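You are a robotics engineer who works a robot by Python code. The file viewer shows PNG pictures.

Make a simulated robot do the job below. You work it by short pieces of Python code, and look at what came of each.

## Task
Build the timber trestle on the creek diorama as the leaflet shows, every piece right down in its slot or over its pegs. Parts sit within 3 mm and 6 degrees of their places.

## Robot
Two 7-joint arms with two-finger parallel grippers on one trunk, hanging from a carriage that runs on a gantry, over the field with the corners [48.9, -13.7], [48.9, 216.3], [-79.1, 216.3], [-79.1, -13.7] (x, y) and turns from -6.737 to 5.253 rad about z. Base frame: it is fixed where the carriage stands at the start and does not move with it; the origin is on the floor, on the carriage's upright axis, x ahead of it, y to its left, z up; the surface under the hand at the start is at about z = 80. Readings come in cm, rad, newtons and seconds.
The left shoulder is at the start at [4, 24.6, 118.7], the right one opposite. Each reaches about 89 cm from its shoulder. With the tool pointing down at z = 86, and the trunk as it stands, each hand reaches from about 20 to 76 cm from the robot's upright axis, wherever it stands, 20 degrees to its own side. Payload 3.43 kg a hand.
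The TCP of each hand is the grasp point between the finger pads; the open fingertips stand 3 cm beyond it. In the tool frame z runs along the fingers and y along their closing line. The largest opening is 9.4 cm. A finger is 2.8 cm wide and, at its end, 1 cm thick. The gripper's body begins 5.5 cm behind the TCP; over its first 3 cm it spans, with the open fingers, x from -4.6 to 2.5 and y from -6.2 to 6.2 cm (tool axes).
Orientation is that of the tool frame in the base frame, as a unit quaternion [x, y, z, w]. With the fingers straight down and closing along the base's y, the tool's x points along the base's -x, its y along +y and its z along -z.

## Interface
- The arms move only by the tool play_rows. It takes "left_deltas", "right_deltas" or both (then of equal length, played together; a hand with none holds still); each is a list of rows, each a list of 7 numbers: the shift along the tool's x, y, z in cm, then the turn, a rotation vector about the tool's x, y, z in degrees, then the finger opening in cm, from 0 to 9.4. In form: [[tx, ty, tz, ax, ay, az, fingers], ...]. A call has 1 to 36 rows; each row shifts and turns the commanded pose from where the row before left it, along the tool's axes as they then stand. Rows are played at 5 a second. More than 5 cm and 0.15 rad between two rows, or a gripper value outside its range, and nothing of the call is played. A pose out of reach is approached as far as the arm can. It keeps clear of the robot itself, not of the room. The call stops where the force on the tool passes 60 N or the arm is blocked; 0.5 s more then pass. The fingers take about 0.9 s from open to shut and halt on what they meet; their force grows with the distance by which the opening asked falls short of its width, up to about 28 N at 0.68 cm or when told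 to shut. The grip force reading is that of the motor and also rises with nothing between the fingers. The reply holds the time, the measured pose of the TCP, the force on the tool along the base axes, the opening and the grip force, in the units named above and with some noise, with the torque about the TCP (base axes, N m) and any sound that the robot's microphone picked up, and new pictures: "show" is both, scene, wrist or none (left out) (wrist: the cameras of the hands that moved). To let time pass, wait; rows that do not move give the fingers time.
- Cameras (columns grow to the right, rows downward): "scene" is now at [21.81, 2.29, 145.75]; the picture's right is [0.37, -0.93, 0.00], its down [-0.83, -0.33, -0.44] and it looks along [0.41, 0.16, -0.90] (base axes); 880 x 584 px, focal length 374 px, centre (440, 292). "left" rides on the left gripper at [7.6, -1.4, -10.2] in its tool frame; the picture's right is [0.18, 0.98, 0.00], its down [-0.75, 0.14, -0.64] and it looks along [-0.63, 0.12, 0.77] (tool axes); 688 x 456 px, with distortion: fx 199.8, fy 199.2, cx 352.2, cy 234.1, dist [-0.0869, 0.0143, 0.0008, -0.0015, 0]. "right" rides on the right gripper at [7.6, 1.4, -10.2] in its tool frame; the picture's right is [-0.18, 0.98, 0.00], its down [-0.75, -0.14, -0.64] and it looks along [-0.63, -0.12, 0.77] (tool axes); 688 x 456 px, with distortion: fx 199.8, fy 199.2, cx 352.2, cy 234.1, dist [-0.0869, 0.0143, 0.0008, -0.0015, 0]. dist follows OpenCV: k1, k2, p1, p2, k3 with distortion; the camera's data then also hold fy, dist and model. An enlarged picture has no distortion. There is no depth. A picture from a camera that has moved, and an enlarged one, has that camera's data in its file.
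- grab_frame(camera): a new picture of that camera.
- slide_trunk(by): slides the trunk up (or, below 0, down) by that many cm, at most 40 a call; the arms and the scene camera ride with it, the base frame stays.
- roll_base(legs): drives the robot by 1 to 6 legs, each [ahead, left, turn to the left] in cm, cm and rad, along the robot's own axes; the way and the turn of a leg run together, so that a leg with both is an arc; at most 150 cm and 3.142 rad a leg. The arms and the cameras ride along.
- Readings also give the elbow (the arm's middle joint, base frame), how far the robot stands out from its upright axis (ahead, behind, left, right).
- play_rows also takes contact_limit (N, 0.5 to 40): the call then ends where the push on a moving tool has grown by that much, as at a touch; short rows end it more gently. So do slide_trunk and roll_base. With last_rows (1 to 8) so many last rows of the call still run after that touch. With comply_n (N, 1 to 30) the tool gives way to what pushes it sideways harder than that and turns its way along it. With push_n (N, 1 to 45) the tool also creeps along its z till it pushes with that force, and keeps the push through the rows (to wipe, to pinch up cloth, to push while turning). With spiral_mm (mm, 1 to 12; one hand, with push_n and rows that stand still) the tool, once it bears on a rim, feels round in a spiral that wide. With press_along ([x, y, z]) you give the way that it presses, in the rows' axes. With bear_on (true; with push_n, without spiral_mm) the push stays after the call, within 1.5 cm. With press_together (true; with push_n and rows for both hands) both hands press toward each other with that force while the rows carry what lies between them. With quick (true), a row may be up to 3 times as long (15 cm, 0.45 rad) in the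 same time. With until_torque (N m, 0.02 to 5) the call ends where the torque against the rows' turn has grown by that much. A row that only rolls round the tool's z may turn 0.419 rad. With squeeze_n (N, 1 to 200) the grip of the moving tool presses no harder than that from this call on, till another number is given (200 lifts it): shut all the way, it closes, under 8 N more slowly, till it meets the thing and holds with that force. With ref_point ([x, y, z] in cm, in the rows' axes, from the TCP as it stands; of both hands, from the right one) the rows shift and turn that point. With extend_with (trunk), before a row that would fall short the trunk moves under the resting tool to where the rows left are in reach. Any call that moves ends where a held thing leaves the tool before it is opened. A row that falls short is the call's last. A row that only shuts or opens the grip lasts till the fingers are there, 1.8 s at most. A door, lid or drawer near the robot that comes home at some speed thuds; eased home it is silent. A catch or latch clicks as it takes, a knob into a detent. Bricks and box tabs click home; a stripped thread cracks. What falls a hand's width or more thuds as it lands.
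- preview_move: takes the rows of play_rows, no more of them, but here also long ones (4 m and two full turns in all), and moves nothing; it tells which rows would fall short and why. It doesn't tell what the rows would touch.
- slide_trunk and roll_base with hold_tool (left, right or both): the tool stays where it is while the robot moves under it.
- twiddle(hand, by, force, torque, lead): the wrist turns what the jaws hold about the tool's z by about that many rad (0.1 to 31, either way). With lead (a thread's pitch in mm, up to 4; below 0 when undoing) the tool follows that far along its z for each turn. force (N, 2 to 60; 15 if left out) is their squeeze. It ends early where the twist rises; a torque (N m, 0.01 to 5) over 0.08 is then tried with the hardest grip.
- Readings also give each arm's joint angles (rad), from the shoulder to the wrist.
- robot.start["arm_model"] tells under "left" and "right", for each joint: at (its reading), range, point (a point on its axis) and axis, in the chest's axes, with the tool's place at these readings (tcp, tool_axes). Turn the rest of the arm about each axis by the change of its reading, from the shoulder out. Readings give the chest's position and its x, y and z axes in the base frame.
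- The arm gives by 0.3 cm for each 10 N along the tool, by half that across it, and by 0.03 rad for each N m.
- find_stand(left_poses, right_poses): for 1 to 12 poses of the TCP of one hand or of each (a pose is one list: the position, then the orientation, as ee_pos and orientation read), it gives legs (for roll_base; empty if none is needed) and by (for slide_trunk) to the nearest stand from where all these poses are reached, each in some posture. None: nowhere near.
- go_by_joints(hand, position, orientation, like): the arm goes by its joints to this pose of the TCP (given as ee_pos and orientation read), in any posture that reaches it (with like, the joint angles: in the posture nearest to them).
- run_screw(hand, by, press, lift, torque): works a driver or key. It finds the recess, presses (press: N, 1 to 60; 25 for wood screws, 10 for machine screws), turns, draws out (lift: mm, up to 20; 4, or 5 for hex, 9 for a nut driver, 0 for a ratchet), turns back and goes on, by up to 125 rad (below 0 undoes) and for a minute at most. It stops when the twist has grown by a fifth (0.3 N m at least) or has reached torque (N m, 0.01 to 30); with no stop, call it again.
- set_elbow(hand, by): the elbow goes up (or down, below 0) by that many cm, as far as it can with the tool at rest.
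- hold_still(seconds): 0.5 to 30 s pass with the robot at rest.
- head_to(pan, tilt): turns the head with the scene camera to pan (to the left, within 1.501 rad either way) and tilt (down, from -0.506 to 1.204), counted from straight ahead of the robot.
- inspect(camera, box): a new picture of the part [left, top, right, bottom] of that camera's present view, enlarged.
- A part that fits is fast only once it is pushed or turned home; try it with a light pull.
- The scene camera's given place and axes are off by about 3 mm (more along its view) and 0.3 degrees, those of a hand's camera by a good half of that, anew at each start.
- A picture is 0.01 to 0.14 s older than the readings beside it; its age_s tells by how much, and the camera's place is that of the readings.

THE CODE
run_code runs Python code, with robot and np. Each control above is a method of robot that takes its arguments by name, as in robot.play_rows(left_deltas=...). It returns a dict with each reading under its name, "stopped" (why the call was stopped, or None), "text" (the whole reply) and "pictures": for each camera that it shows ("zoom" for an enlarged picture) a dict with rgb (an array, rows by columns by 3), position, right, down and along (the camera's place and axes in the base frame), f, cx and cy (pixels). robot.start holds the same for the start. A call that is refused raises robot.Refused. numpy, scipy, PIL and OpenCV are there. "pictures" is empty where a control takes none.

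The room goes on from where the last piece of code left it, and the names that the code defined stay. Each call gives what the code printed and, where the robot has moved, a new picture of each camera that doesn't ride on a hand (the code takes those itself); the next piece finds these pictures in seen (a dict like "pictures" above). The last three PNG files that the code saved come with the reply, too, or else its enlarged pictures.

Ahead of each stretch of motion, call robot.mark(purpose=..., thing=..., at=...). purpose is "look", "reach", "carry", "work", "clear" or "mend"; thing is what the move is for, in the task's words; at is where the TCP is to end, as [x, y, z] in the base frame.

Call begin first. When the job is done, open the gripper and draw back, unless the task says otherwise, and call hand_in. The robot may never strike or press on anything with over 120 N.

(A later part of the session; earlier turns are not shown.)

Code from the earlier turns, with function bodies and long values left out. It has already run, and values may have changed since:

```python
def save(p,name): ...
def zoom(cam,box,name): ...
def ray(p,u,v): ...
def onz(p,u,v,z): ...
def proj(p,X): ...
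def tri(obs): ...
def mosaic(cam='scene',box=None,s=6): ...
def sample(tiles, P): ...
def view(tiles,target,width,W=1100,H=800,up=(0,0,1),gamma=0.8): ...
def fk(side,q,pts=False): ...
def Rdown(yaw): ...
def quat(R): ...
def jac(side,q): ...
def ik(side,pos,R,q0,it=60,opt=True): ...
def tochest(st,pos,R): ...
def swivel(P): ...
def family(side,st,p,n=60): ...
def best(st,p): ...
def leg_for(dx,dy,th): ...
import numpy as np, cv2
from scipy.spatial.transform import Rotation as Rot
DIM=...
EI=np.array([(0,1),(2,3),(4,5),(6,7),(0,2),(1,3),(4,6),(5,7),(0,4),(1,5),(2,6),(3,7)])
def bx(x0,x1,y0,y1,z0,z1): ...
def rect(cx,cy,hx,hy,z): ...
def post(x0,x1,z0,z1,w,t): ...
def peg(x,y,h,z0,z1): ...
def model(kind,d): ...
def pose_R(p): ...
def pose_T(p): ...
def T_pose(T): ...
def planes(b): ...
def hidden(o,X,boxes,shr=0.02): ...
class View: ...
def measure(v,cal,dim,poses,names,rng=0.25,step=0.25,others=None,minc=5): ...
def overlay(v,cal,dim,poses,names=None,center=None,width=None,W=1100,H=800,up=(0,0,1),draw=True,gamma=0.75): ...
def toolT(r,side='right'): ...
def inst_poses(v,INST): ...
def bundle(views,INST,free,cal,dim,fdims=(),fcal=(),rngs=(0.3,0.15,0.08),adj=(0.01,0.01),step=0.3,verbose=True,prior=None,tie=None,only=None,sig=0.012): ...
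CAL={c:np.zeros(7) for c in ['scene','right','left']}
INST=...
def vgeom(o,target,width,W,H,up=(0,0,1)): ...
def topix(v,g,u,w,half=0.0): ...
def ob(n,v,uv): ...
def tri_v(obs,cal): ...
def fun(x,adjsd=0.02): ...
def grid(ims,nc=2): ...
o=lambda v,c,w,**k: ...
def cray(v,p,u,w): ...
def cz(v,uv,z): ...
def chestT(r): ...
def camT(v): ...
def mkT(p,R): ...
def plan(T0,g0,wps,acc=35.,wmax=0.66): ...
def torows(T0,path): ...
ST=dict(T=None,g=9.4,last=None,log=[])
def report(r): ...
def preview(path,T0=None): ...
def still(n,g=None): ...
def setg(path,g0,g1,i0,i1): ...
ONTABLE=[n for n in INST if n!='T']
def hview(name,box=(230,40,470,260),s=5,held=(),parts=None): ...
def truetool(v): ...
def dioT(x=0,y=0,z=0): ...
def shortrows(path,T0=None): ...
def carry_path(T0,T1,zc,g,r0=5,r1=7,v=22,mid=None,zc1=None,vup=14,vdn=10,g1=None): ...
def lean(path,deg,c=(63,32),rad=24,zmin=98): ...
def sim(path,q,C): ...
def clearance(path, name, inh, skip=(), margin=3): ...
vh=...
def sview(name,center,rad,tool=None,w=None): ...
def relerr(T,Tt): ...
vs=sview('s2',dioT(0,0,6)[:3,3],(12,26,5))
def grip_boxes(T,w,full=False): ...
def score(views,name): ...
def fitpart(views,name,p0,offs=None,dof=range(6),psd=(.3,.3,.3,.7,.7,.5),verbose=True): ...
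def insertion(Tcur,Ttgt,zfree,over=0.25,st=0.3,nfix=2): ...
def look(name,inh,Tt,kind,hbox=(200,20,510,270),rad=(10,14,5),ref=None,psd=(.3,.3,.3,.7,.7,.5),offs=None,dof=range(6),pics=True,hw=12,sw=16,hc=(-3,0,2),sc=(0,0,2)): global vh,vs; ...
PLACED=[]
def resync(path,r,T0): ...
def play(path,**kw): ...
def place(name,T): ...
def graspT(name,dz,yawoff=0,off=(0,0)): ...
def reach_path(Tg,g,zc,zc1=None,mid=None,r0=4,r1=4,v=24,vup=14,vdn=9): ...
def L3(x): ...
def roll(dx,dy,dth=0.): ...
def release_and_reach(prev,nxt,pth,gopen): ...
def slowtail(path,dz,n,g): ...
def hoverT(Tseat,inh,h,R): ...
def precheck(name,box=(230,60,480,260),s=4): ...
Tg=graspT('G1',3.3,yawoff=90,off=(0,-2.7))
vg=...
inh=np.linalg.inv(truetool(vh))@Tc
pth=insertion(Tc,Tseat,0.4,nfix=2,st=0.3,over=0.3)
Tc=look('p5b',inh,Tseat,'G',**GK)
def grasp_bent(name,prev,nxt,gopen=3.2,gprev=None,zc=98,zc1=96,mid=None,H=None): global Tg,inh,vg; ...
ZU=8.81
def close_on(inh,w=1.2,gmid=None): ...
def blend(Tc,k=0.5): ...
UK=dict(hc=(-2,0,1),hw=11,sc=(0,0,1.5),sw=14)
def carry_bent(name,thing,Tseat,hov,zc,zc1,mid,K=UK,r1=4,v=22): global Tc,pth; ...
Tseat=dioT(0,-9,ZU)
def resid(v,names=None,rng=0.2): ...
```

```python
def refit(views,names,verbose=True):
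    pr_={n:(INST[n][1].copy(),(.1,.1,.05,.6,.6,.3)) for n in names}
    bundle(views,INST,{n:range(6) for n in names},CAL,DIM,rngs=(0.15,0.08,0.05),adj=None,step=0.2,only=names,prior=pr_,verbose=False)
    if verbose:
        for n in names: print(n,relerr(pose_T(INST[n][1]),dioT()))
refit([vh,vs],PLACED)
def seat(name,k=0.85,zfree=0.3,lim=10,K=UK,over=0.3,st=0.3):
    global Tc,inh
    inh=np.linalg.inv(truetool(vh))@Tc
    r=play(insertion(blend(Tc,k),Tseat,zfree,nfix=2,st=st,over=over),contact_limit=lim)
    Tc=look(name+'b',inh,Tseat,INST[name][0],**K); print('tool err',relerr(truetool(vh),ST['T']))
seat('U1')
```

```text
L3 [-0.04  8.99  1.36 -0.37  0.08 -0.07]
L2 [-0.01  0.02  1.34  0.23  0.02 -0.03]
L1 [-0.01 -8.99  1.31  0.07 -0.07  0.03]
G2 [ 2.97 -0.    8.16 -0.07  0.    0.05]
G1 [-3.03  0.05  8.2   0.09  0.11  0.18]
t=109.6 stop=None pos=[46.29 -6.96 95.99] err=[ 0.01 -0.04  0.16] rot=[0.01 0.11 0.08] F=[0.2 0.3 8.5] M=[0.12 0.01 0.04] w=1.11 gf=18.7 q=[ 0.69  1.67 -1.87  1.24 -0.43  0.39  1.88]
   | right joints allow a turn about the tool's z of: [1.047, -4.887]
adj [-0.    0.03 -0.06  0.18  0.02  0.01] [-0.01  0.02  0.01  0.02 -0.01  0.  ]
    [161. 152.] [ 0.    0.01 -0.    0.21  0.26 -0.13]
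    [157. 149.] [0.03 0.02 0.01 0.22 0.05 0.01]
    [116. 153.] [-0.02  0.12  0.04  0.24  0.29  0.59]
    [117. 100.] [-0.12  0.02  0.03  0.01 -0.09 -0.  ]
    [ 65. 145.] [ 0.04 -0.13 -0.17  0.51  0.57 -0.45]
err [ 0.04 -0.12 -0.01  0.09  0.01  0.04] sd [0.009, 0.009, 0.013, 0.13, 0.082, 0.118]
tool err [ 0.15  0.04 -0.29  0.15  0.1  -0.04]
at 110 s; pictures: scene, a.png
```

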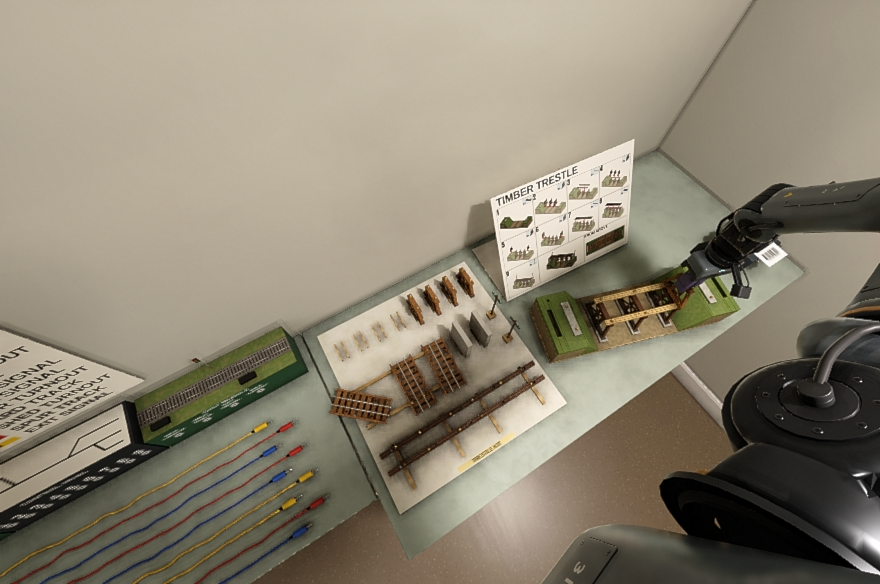

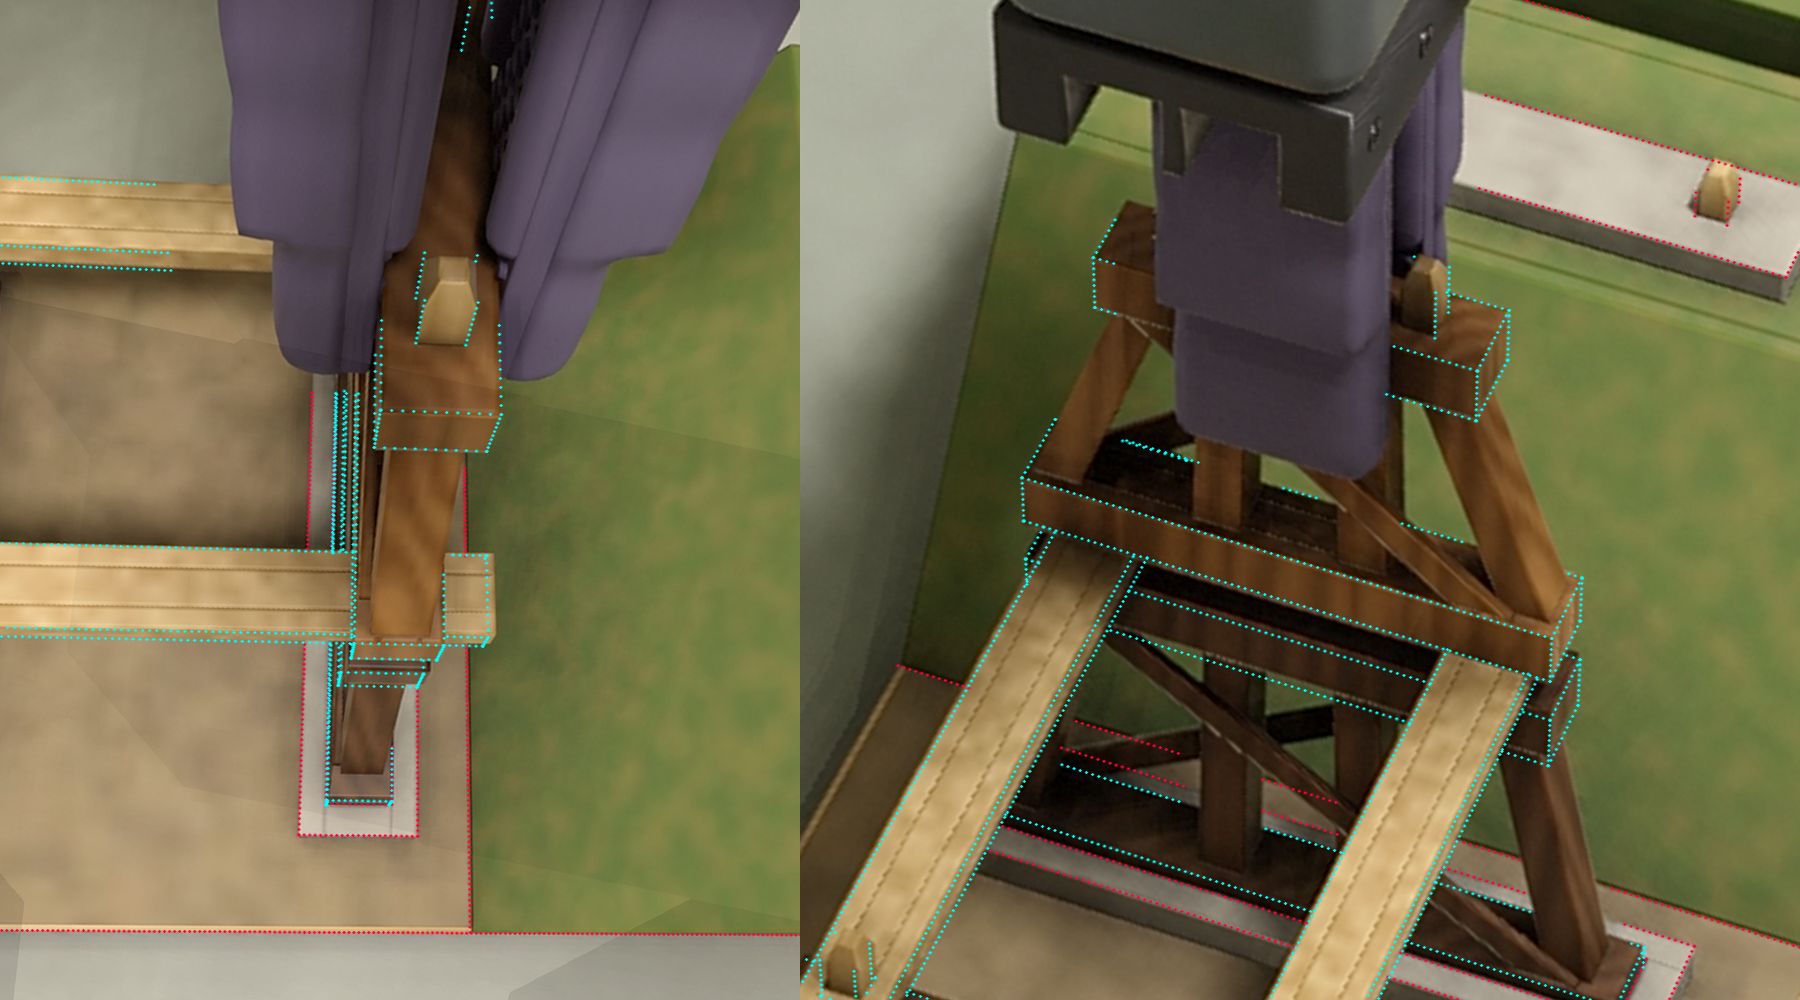

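```python
place('U1',Tseat)
def hand_clear(path,skip=(),T0=None):
    out=[]; Ts=[(ST['T'] if T0 is None else T0,path[0][1])]+path; boxes=[]
    for n in ONTABLE:
        if n in skip: continue
        T=pose_T(INST[n][1]); B=model(INST[n][0],DIM)[1]
        for b in B:
            lo,hi=b.min(0),b.max(0)+[0,0,0.45 if np.ptp(b[:,0])<0.6 and np.ptp(b[:,1])<0.6 and INST[n][0]!='P' else 0]
            boxes.append((n,np.linalg.inv(T),lo,hi))
    for i in range(1,len(Ts)):
        g=Ts[i][1]; B=grip_boxes(np.eye(4),max(g,1.1),True)[:7]
        pts=np.concatenate([np.linspace(b[e0],b[e1],max(2,int(np.linalg.norm(b[e0]-b[e1])/0.6))) for b in B for e0,e1 in EI]); best=(99,'')
        for a in (0.33,0.67,1):
            T=Ts[i][0].copy(); T[:3,3]=Ts[i-1][0][:3,3]*(1-a)+a*Ts[i][0][:3,3]; X=pts@T[:3,:3].T+T[:3,3]
            for n,Ti,lo,hi in boxes:
                L=X@Ti[:3,:3].T+Ti[:3,3]; d=np.linalg.norm(np.maximum(0,np.maximum(lo-L,L-hi)),axis=1).min()
                if d<best[0]: best=(d,n)
        out.append('%.1f%s'%best)
    return ' '.join(out)
def grasp_bent(name,prev,nxt,gopen=3.2,gprev=None,zc=98,zc1=96,mid=None,H=None,r0=1.5,dry=False,dz=1.2):
    global Tg,vg,inh
    Tg=graspT(name,(H or DIM['UH'])+dz+0.7)
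    pth=slowtail(reach_path(Tg,gopen,zc,zc1,mid=mid,r0=r0,r1=4,v=24,vdn=10),0.7,2,gopen); s_,t_=shortrows(pth); print(len(pth),t_[:300]); print(hand_clear(pth))
    if s_ or dry: return False
    r=release_and_reach(prev,nxt,pth,gprev or gopen)
    vg,inh=precheck(name)
    save(overlay(vg,CAL,DIM,inst_poses(vg,INST),center=Tg[:3,3]-[2,0,3],width=16,W=800,H=700,up=(1,0,0)),'b.png')
    return True
grasp_bent('U2','first upper bent','second upper bent',zc=101.6,zc1=95.5,mid=[[64,27,99.5]],dry=True)
```

```text
25 every row is in reach
0.7U1 0.8U1 1.2U1 1.8U1 1.9U1 2.3U1 5.5U1 7.4L3 7.1L3 7.1L3 6.9dio 6.8P1 3.9P2 2.9P2 2.2P2 2.7P2 5.1W2 4.7U2 3.5U2 2.1U2 1.4U2 1.0U2 1.0U2 1.0U2 0.9U3
at 110 s; pictures: scene
```

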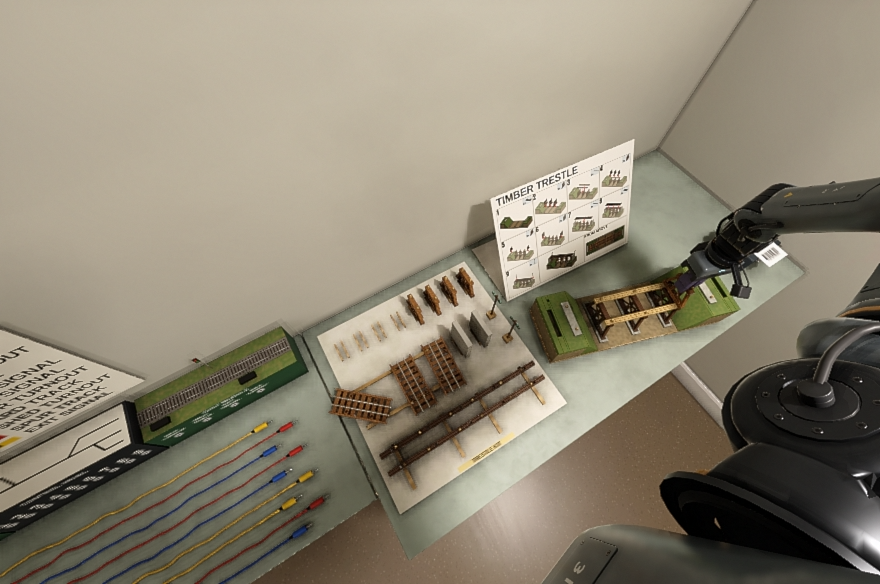

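```python
if grasp_bent('U2','first upper bent','second upper bent',zc=101.6,zc1=95.5,mid=[[64,27,99.8]]):
    Tseat=dioT(0,0,ZU)
    carry_bent('U2','second upper bent',Tseat,1.5,99.5,100.3,[[64.5,30,102.3]],r1=2.5)
```

```text
25 every row is in reach
0.7U1 0.8U1 1.2U1 1.8U1 1.9U1 2.3U1 5.5U1 7.5L3 7.3L3 7.2L3 7.1dio 6.9P1 4.1P2 3.1P2 2.4P2 2.8P2 5.2W2 4.7U2 3.5U2 2.1U2 1.4U2 1.0U2 1.0U2 1.0U2 0.9U3
t=111.0 stop=None pos=[46.19 -7.03 96.04] err=[-0.09 -0.11  0.21] rot=[-0.11  0.13  0.08] F=[ 0.8  0.1 -0.2] M=[ 0.04 -0.02 -0.03] w=3.23 gf=0.1 q=[ 0.69  1.67 -1.87  1.24 -0.43  0.38  1.88]
   | right_mean force: [-0.34, 0.2, 1.3]
   | right joints allow a turn about the tool's z of: [1.047, -4.887]
t=116.5 stop=None pos=[78.54 49.05 87.82] err=[-0.09  0.02 -0.24] rot=[-0.11  0.34 -0.13] F=[0.6 0.3 0.5] M=[ 0.01  0.   -0.01] w=3.23 gf=0.0 q=[ 1.    0.44 -1.49  0.79 -1.09 -0.24  2.06]
   | right joints allow a turn about the tool's z of: [5.411, -5.76]
adj [-0.04  0.04  0.03 -0.03 -0.11  0.  ] in tool [-0.22 -0.08  6.95] tool err (world) [-0.17  0.09 -0.19] rot [ 0.09  0.4  -0.08]
4.0U3 4.0U3 4.0U3 4.1U3 4.5U3 4.8U3 4.0W1 3.8W1 3.2P2 2.0P2 2.4P2 4.4P1 5.2dio 4.4dio 4.6dio 3.6L3 3.7L3 3.1L2 1.9L2 1.2L2 1.0L2 0.7L2 0.5L2
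23 [] every row is in reach
t=117.9 stop=None pos=[78.61 49.11 87.9 ] err=[-0.02  0.08 -0.16] rot=[-0.11  0.34 -0.13] F=[ 0.5 -1.  -0.6] M=[0.01 0.   0.  ] w=1.11 gf=18.8 q=[ 1.    0.44 -1.49  0.79 -1.09 -0.24  2.06]
   | right_mean force: [0.01, 0.13, -0.05]
   | right joints allow a turn about the tool's z of: [5.411, -5.76]
t=122.9 stop=None pos=[48.73  2.04 97.62] err=[-0.11  0.14  0.04] rot=[-0.34  0.05  0.18] F=[0.1 0.8 0.1] M=[-0.02  0.01  0.03] w=1.10 gf=18.4 q=[ 0.75  1.76 -1.75  1.58 -0.58  0.13  1.96]
   | right joints allow a turn about the tool's z of: [1.047, -5.061]
adj [-0.03 -0.07  0.06  0.22  0.22 -0.15] [-0.    0.01  0.   -0.   -0.   -0.02]
    [156. 171.] [ 0.02 -0.03 -0.03 -0.71  0.06 -0.05]
    [154. 170.] [ 0.03 -0.03 -0.03 -0.71  0.   -0.02]
    [119. 155.] [-0.01  0.09  0.02  0.25  0.19 -0.06]
    [ 82. 130.] [ 0.07 -0.15 -0.18 -0.08  0.12 -1.27]
    [110.  98.] [-0.23 -0.02  0.   -0.91  0.25 -0.16]
err [-0.13 -0.04  1.42 -1.02 -0.43 -0.11] sd [0.009, 0.009, 0.014, 0.121, 0.078, 0.108]
tool err [ 0.16  0.04  0.05  0.4  -0.08 -0.02]
at 123 s; pictures: scene, b.png, a.png
```

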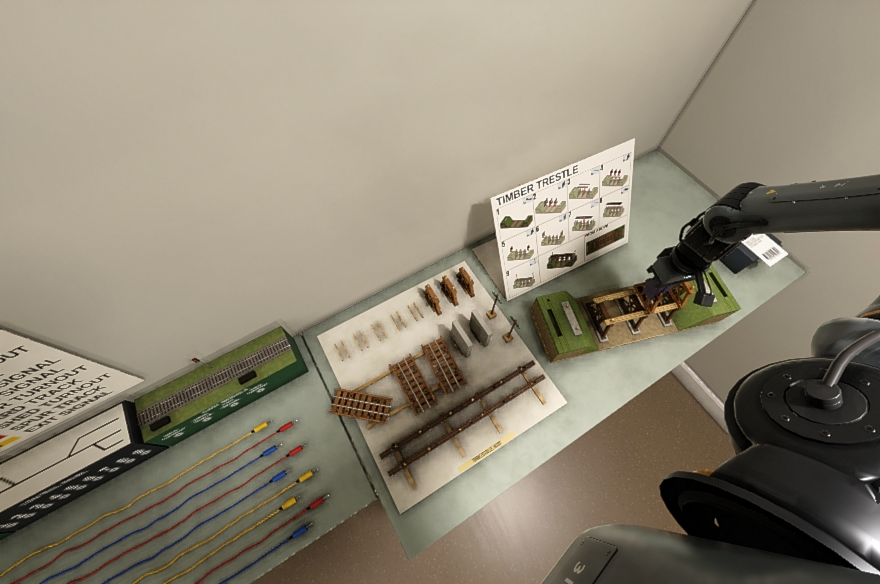

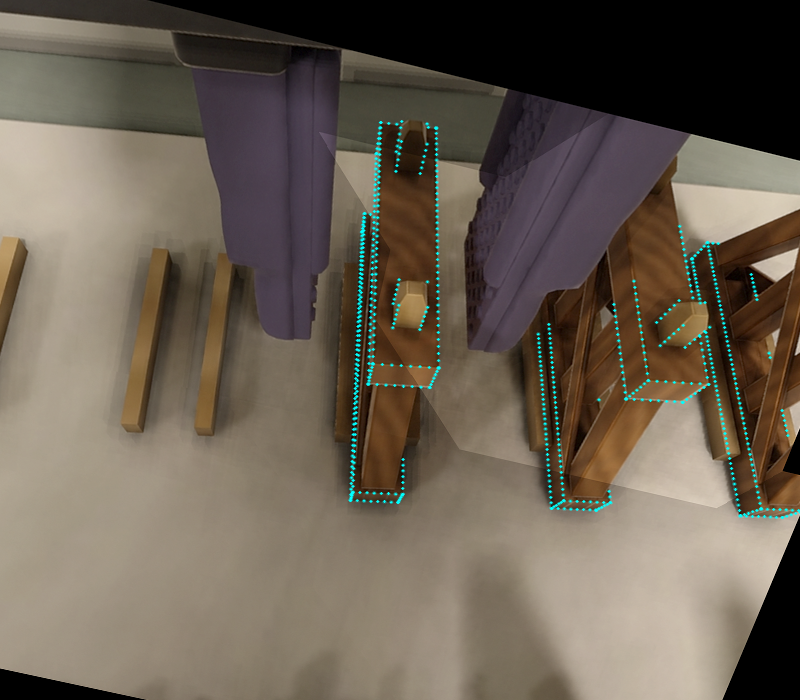

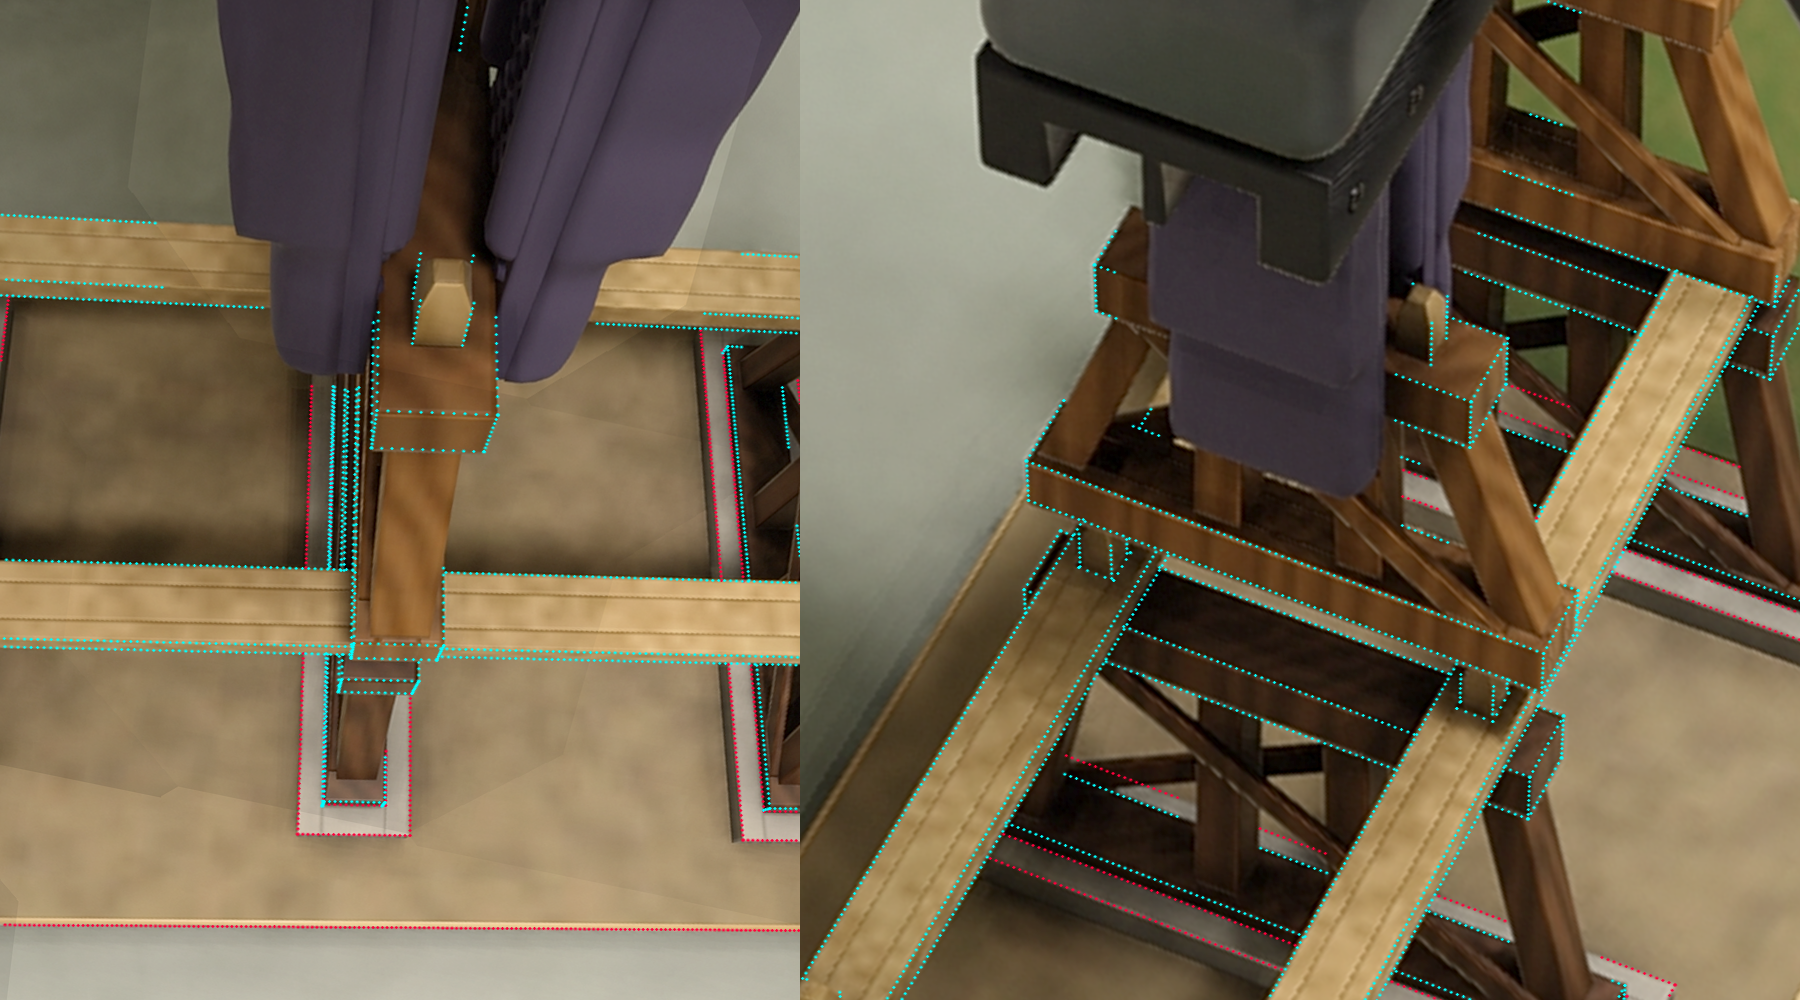

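```python
seat('U2',k=0.6,zfree=0.25)
```

```text
t=124.6 stop=None pos=[49.06  1.91 96.12] err=[0.13 0.1  0.26] rot=[-0.19  0.23  0.06] F=[-1.6  1.   4.2] M=[-0.03 -0.03 -0.01] w=1.10 gf=18.0 q=[ 0.74  1.72 -1.77  1.53 -0.55  0.16  1.96]
   | right joints allow a turn about the tool's z of: [1.047, -5.061]
adj [ 0.04 -0.04 -0.04  0.14  0.11 -0.02] [-0.01  0.02  0.01  0.   -0.   -0.  ]
    [144. 163.] [ 0.02 -0.01 -0.01 -0.03 -0.04 -0.16]
    [116. 188.] [-0.05  0.16  0.11  0.62  0.21  0.23]
    [134. 146.] [ 0.06  0.02  0.04  0.1  -0.39  0.22]
    [132. 102.] [-0.15 -0.    0.03 -0.11  0.46 -0.24]
    [ 74. 148.] [ 0.06 -0.11 -0.18  0.56  0.12 -0.62]
err [ 0.01  0.07  0.03 -0.07 -0.05 -0.26] sd [0.009, 0.01, 0.015, 0.128, 0.087, 0.115]
tool err [ 0.11  0.12 -0.28  0.28 -0.07  0.08]
at 125 s; pictures: scene, a.png
```

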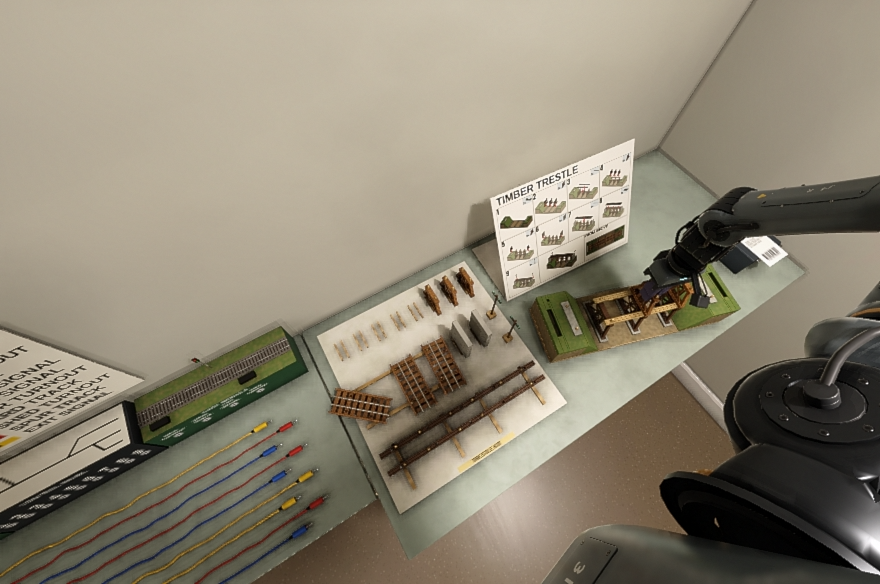

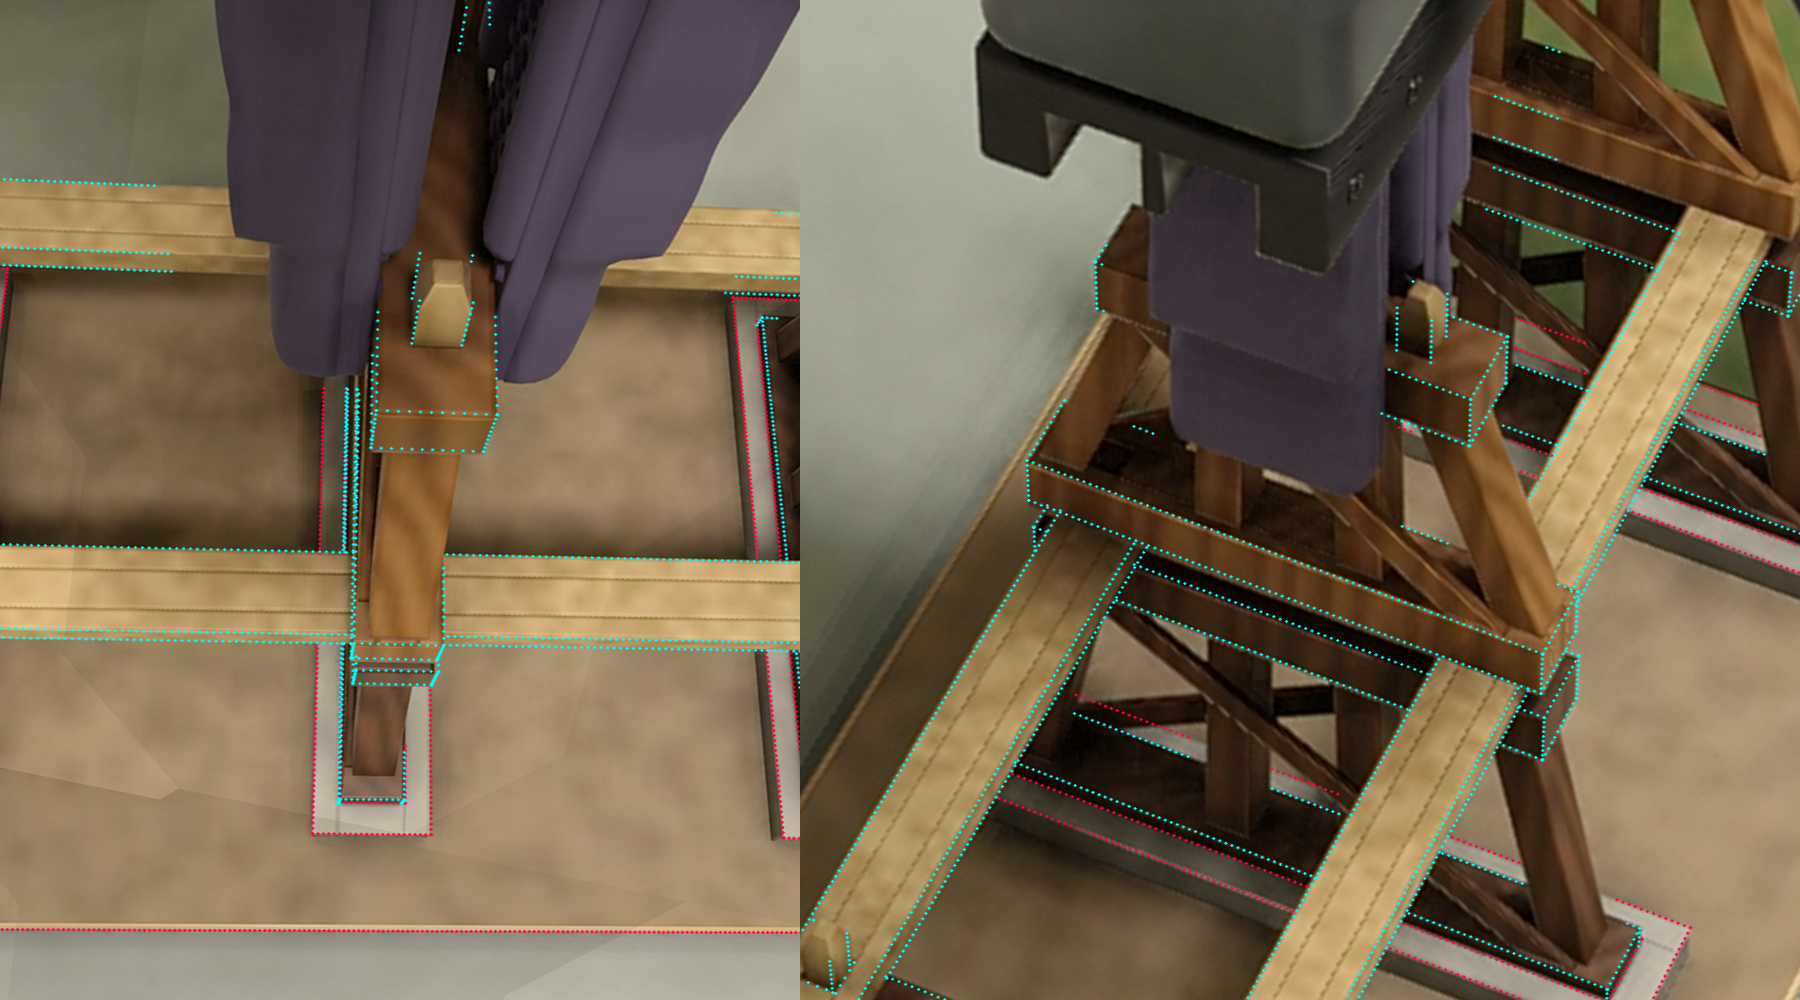

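```python
place('U2',Tseat)
if grasp_bent('U3','second upper bent','third upper bent',zc=101.6,zc1=96.5,mid=[[66,27,100]]):
    Tseat=dioT(0,9,ZU)
    carry_bent('U3','third upper bent',Tseat,1.5,101,100.5,[[66,29,102.8]],r1=2.5)
```

```text
22 every row is in reach
0.9U2 1.0U2 1.4U2 1.7U2 1.9U2 2.7U2 6.2U2 7.6dio 7.5dio 7.1P2 4.1P2 3.4P2 3.3P2 4.1P2 5.4U3 3.9U3 2.4U3 1.4U3 1.0U3 1.0U3 1.0U3 0.9U4
t=125.7 stop=None pos=[49.08  1.91 96.13] err=[0.15 0.1  0.27] rot=[-0.17  0.34  0.06] F=[0.  0.5 0.2] M=[-0.03 -0.02  0.02] w=3.24 gf=0.1 q=[ 0.74  1.72 -1.77  1.52 -0.55  0.16  1.96]
   | right_mean force: [-0.01, 0.22, 0.12]
   | right joints allow a turn about the tool's z of: [1.047, -5.061]
t=130.6 stop=None pos=[78.58 44.07 88.09] err=[0.02 0.24 0.04] rot=[-0.23  0.12  0.3 ] F=[ 0.5  0.6 -0.4] M=[-0.02  0.    0.  ] w=3.24 gf=0.0 q=[ 0.99  0.55 -1.48  0.86 -1.07 -0.22  2.02]
   | right joints allow a turn about the tool's z of: [5.411, -5.585]
adj [ 0.04 -0.11  0.08  0.05 -0.07 -0.  ] in tool [-0.06 -0.23  7.14] tool err (world) [-0.05  0.26 -0.  ] rot [ 0.22  0.03 -0.29]
4.0U4 4.0U4 4.0U4 4.0U4 4.6U4 5.6U4 5.5W2 4.7P2 2.5P2 2.4P2 3.4P2 5.5P1 4.9dio 4.2dio 4.4dio 3.1L3 1.9L3 1.2L3 1.0L3 0.7L3 0.5L3
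21 [] every row is in reach
t=131.8 stop=None pos=[78.47 43.83 88.03] err=[-0.09  0.23 -0.02] rot=[-0.23  0.12  0.3 ] F=[-0.3 -0.2  0.4] M=[ 0.02  0.01 -0.03] w=1.10 gf=18.6 q=[ 1.    0.56 -1.52  0.86 -1.06 -0.2   2.03]
   | right joints allow a turn about the tool's z of: [5.411, -5.585]
t=136.3 stop=None pos=[51.85 10.64 97.85] err=[0.15 0.2  0.08] rot=[0.02 0.11 0.29] F=[-0.1  0.5 -0.4] M=[0.01 0.   0.03] w=1.10 gf=18.6 q=[ 0.82  1.72 -1.7   1.76 -0.69 -0.05  2.09]
   | right joints allow a turn about the tool's z of: [0.873, -5.061]
adj [-0.05 -0.06  0.09  0.17 -0.1   0.02] [ 0.01  0.01  0.02 -0.   -0.   -0.02]
    [150. 165.] [ 0.12 -0.   -0.04 -0.38  0.07 -0.03]
    [152. 159.] [ 0.12 -0.   -0.04 -0.39 -0.   -0.02]
    [118. 171.] [ 0.1   0.1  -0.01 -0.13  0.08  0.39]
    [101. 105.] [-0.1  -0.01 -0.03 -0.74 -0.24 -0.  ]
    [77. 47.] [-0.   -0.08  0.09  0.23  0.39 -0.  ]
err [ 0.09  0.05  1.52 -0.14  0.1   0.04] sd [0.009, 0.009, 0.016, 0.117, 0.086, 0.113]
tool err [ 0.03  0.05 -0.06 -0.02  0.06 -0.36]
at 136 s; pictures: scene, b.png, a.png
```

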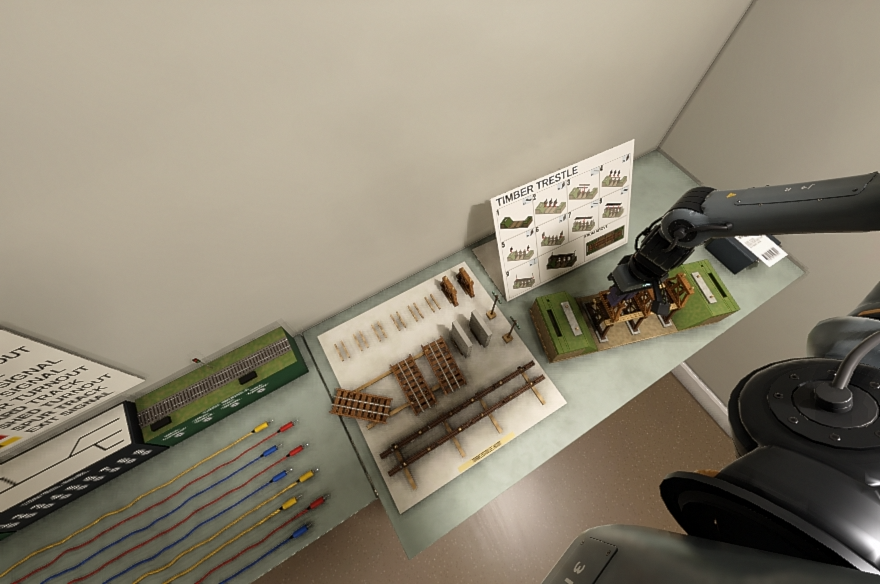

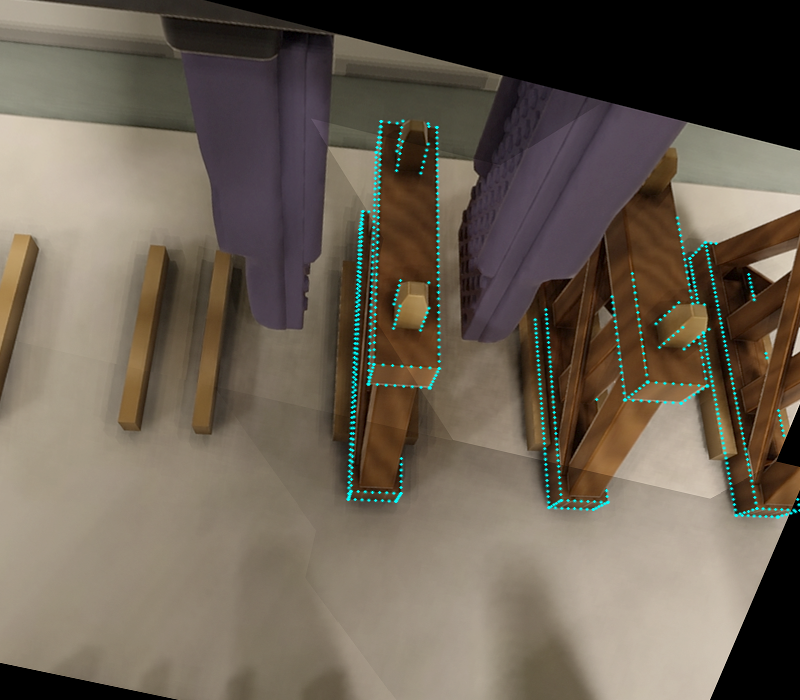

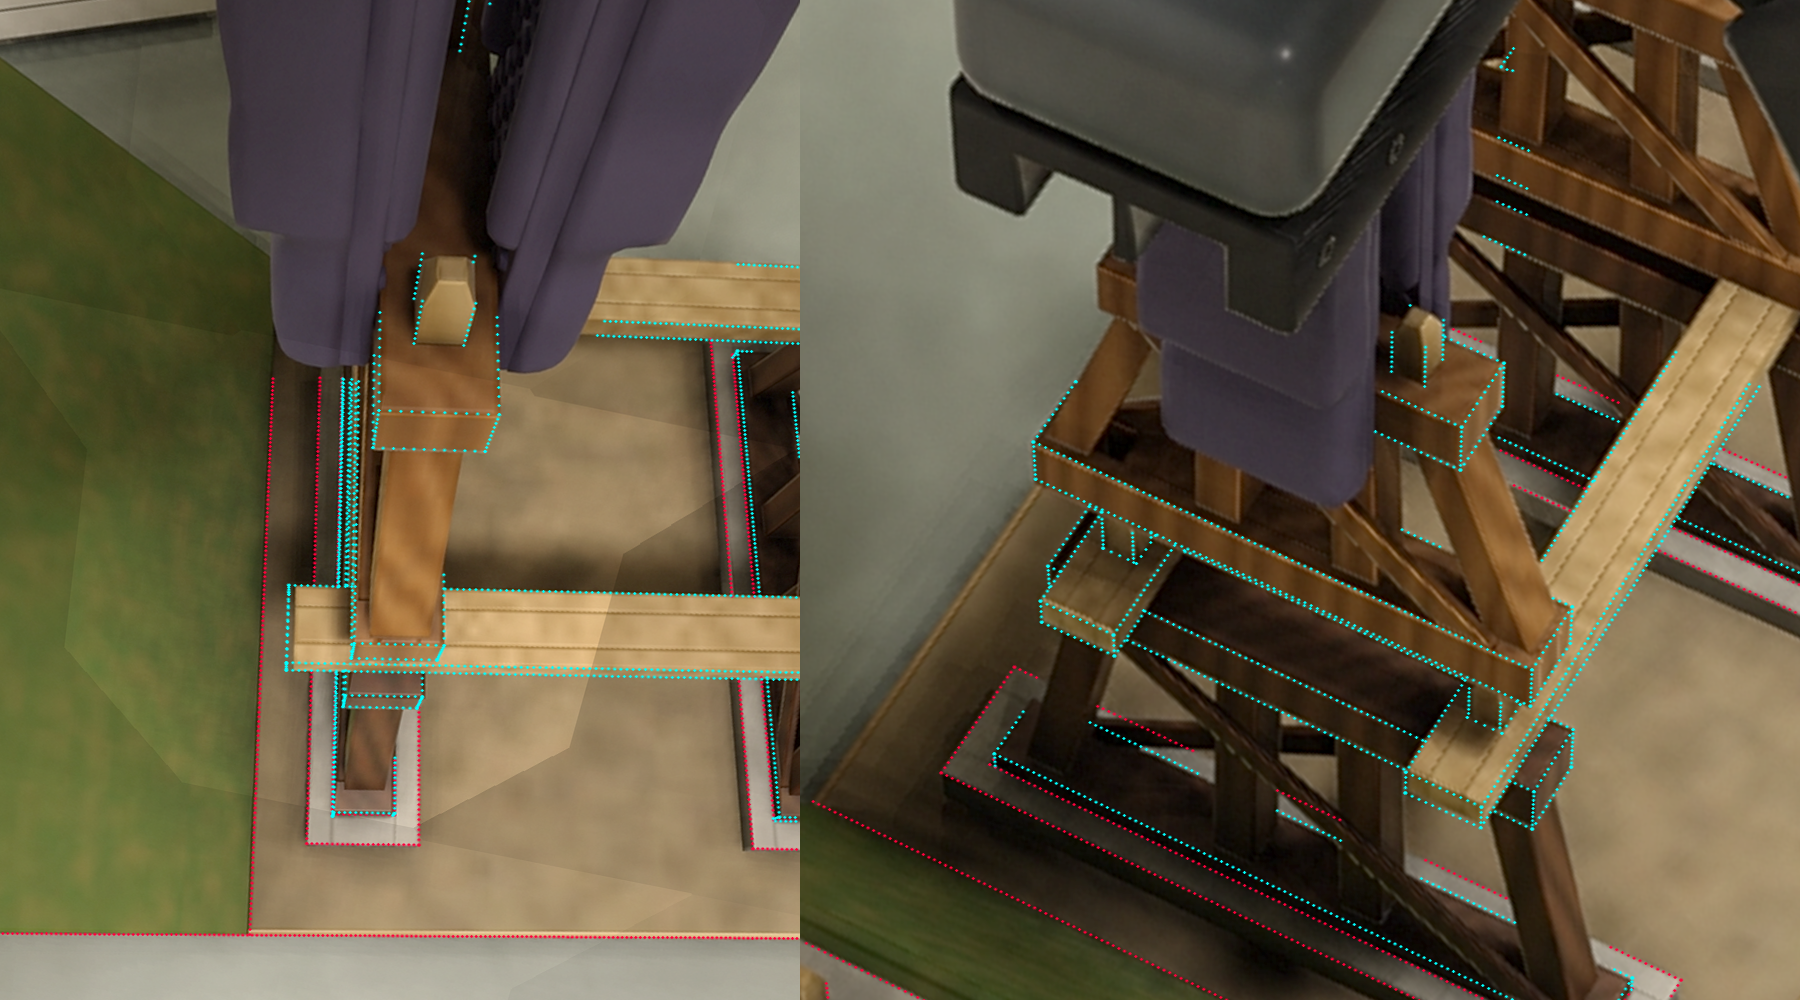

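```python
seat('U3',k=0.6,zfree=0.3)
```

```text
t=138.1 stop=stopped in row 6 (right hand): the force on the tool changed by as much as was asked; the commanded pose now lies on the row's line, as far along as the tool got pos=[51.58 10.64 97.06] err=[-0.    0.21  0.  ] rot=[-0.1   0.23  0.19] F=[ 0.  -0.3  0.1] M=[-0.01 -0.01  0.03] w=1.10 gf=19.3 q=[ 0.81  1.71 -1.71  1.76 -0.67 -0.05  2.09]
   | right joints allow a turn about the tool's z of: [0.873, -5.061]
   | stopped in row 6 (right hand): the force on the tool changed by as much as was asked; the commanded pose now lies on the row's line, as far along as the tool got
adj [-0.08  0.11  0.11  0.07 -0.13 -0.17] [ 0.    0.01  0.02 -0.    0.   -0.02]
    [113. 177.] [-0.05  0.15  0.09  0.2  -0.02  0.4 ]
    [146. 130.] [ 0.01  0.02 -0.02  0.17 -0.08  0.06]
    [151.  94.] [ 0.09  0.03 -0.    0.24 -0.67  0.27]
    [111.  89.] [-0.17  0.01  0.   -0.04  0.19 -0.15]
    [81. 53.] [-0.01 -0.09  0.03  0.55 -0.01 -0.49]
err [-0.18  0.26  0.91  0.09  0.11  0.44] sd [0.009, 0.009, 0.016, 0.124, 0.094, 0.113]
tool err [ 0.13  0.15 -0.06  0.1   0.16 -0.25]
at 138 s; pictures: scene, a.png
```

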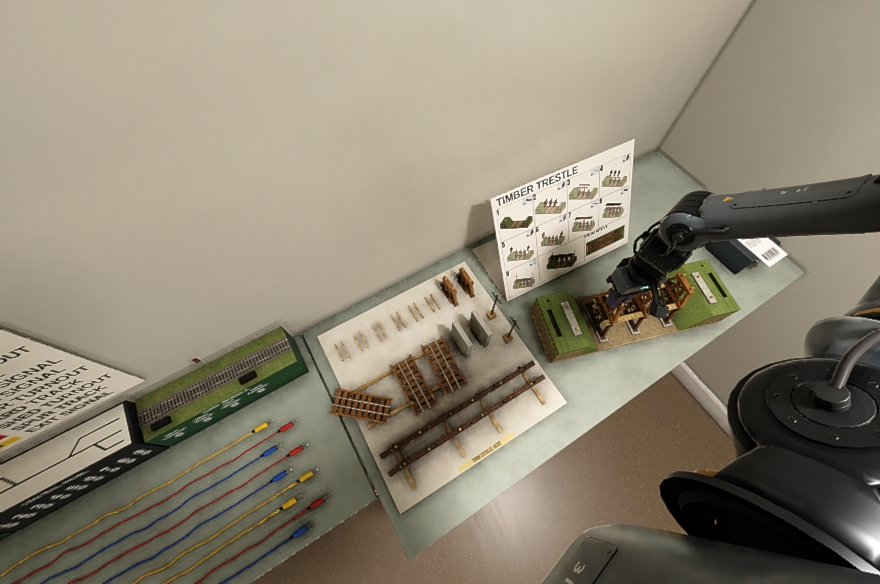

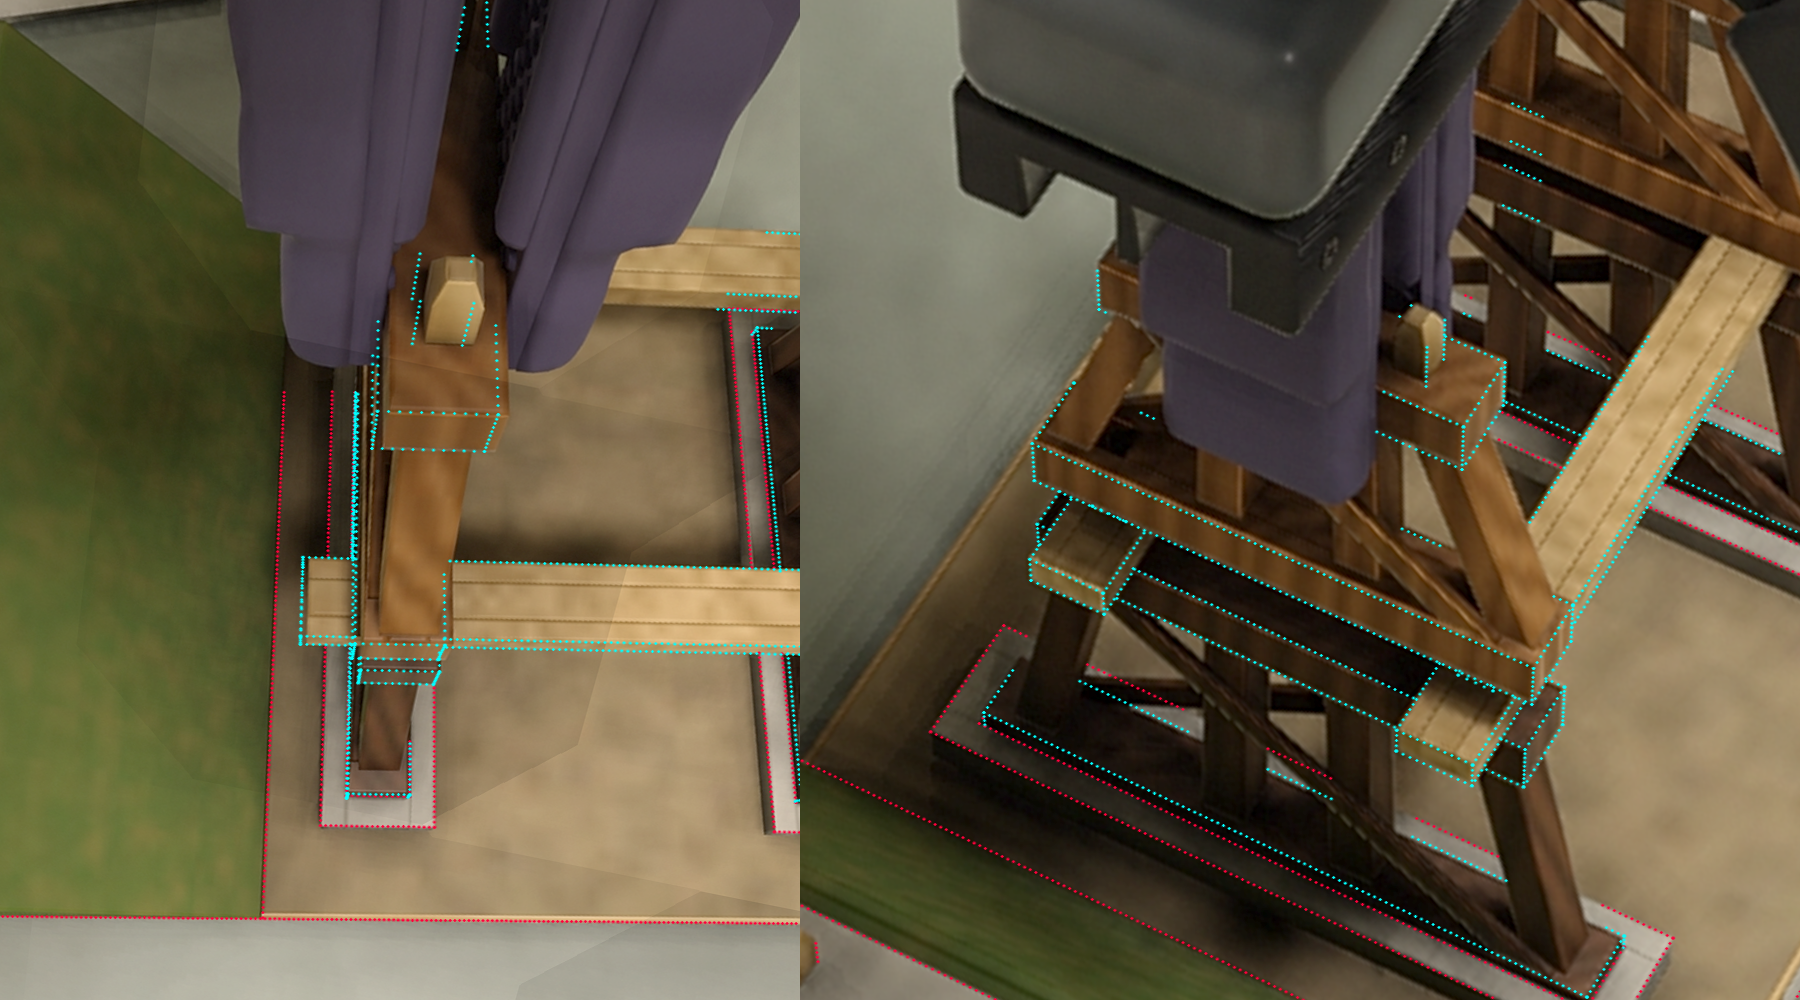

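```python
def fitpart(views,name,p0,offs=None,dof=range(6),psd=(.3,.3,.3,.7,.7,.5),verbose=True):
    res=[]; T0=pose_T(p0)
    for o in offs or [(0,0,0),(.12,0,0),(-.12,0,0),(0,.12,0),(0,-.12,0)]:
        INST[name][1]=T_pose(T0@mkT(o,np.eye(3)))
        sd=bundle(views,INST,{name:dof},CAL,DIM,rngs=(0.1,0.06,0.04),adj=None,step=0.12,verbose=False,only=[name],prior={name:(p0,psd)})
        res.append((score(views,name),INST[name][1].copy(),sd))
    res.sort(key=lambda r:-(r[0][0]*3+r[0][1:].sum()))
    if verbose:
        for s_,p_,_ in res[:3]: print('   ',s_.round(0),relerr(pose_T(p_),T0))
    INST[name][1]=res[0][1]; return res[0][2]
refit([vh,vs],PLACED)
bundle([vh,vs],INST,{},CAL,DIM,rngs=(0.08,0.05),adj=(0.03,0.03),step=0.2,only=['dio']+PLACED,verbose=False); print(vh.adj,vs.adj)
fitpart([vh,vs],'cur',T_pose(truetool(vh)@inh),psd=(.1,.1,.1,.3,.3,.3)); Tc=pose_T(INST['cur'][1]); print(relerr(Tc,Tseat))
def pegs(n,h=None):
    k=INST[n][0]; T=np.linalg.inv(dioT())@pose_T(INST[n][1]); return np.array([(T@[s*DIM[k+'px'],0,DIM[k+'H']+1.2,1])[:3] for s in (-1,1)])
print(pegs('L3'))
a=overlay(vh,CAL,DIM,inst_poses(vh,INST),center=(Tc@[-2,0,1,1])[:3],width=9,W=800,H=1000,up=-vh.tool[:3,0]); b=overlay(vs,CAL,DIM,inst_poses(vs,INST),center=(Tc@[0,0,0,1])[:3],width=12,W=1000,H=1000)
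save(dict(rgb=np.hstack([a['rgb'],b['rgb']])),'a.png')
```

```text
L3 [-0.01  8.99  1.34 -0.35 -0.02 -0.27]
L2 [-0.04  0.01  1.33  0.04 -0.01  0.21]
L1 [-0.01 -9.    1.32  0.44 -0.05  0.09]
G2 [ 3.    0.01  8.18 -0.05 -0.02  0.19]
G1 [-3.01 -0.04  8.2  -0.38  0.11  0.13]
U1 [ 0.03 -9.    8.79  0.2   0.24 -0.12]
U2 [-0.01  0.03  8.81  0.08 -0.06 -0.06]
[-0.06  0.1   0.11  0.09 -0.11 -0.14] [ 0.    0.01  0.02 -0.    0.   -0.01]
    [151. 143.] [ 0.    0.02  0.02  0.14 -0.02  0.07]
    [148. 121.] [-0.01  0.01 -0.01  0.14 -0.04  0.03]
    [144. 129.] [ 0.01  0.02 -0.01  0.16 -0.08  0.04]
[-0.12  0.13  0.84 -0.02  0.09  0.12]
[[-3.01  9.05  9.35]
 [ 2.99  9.02  9.36]]
at 138 s; pictures: a.png
```

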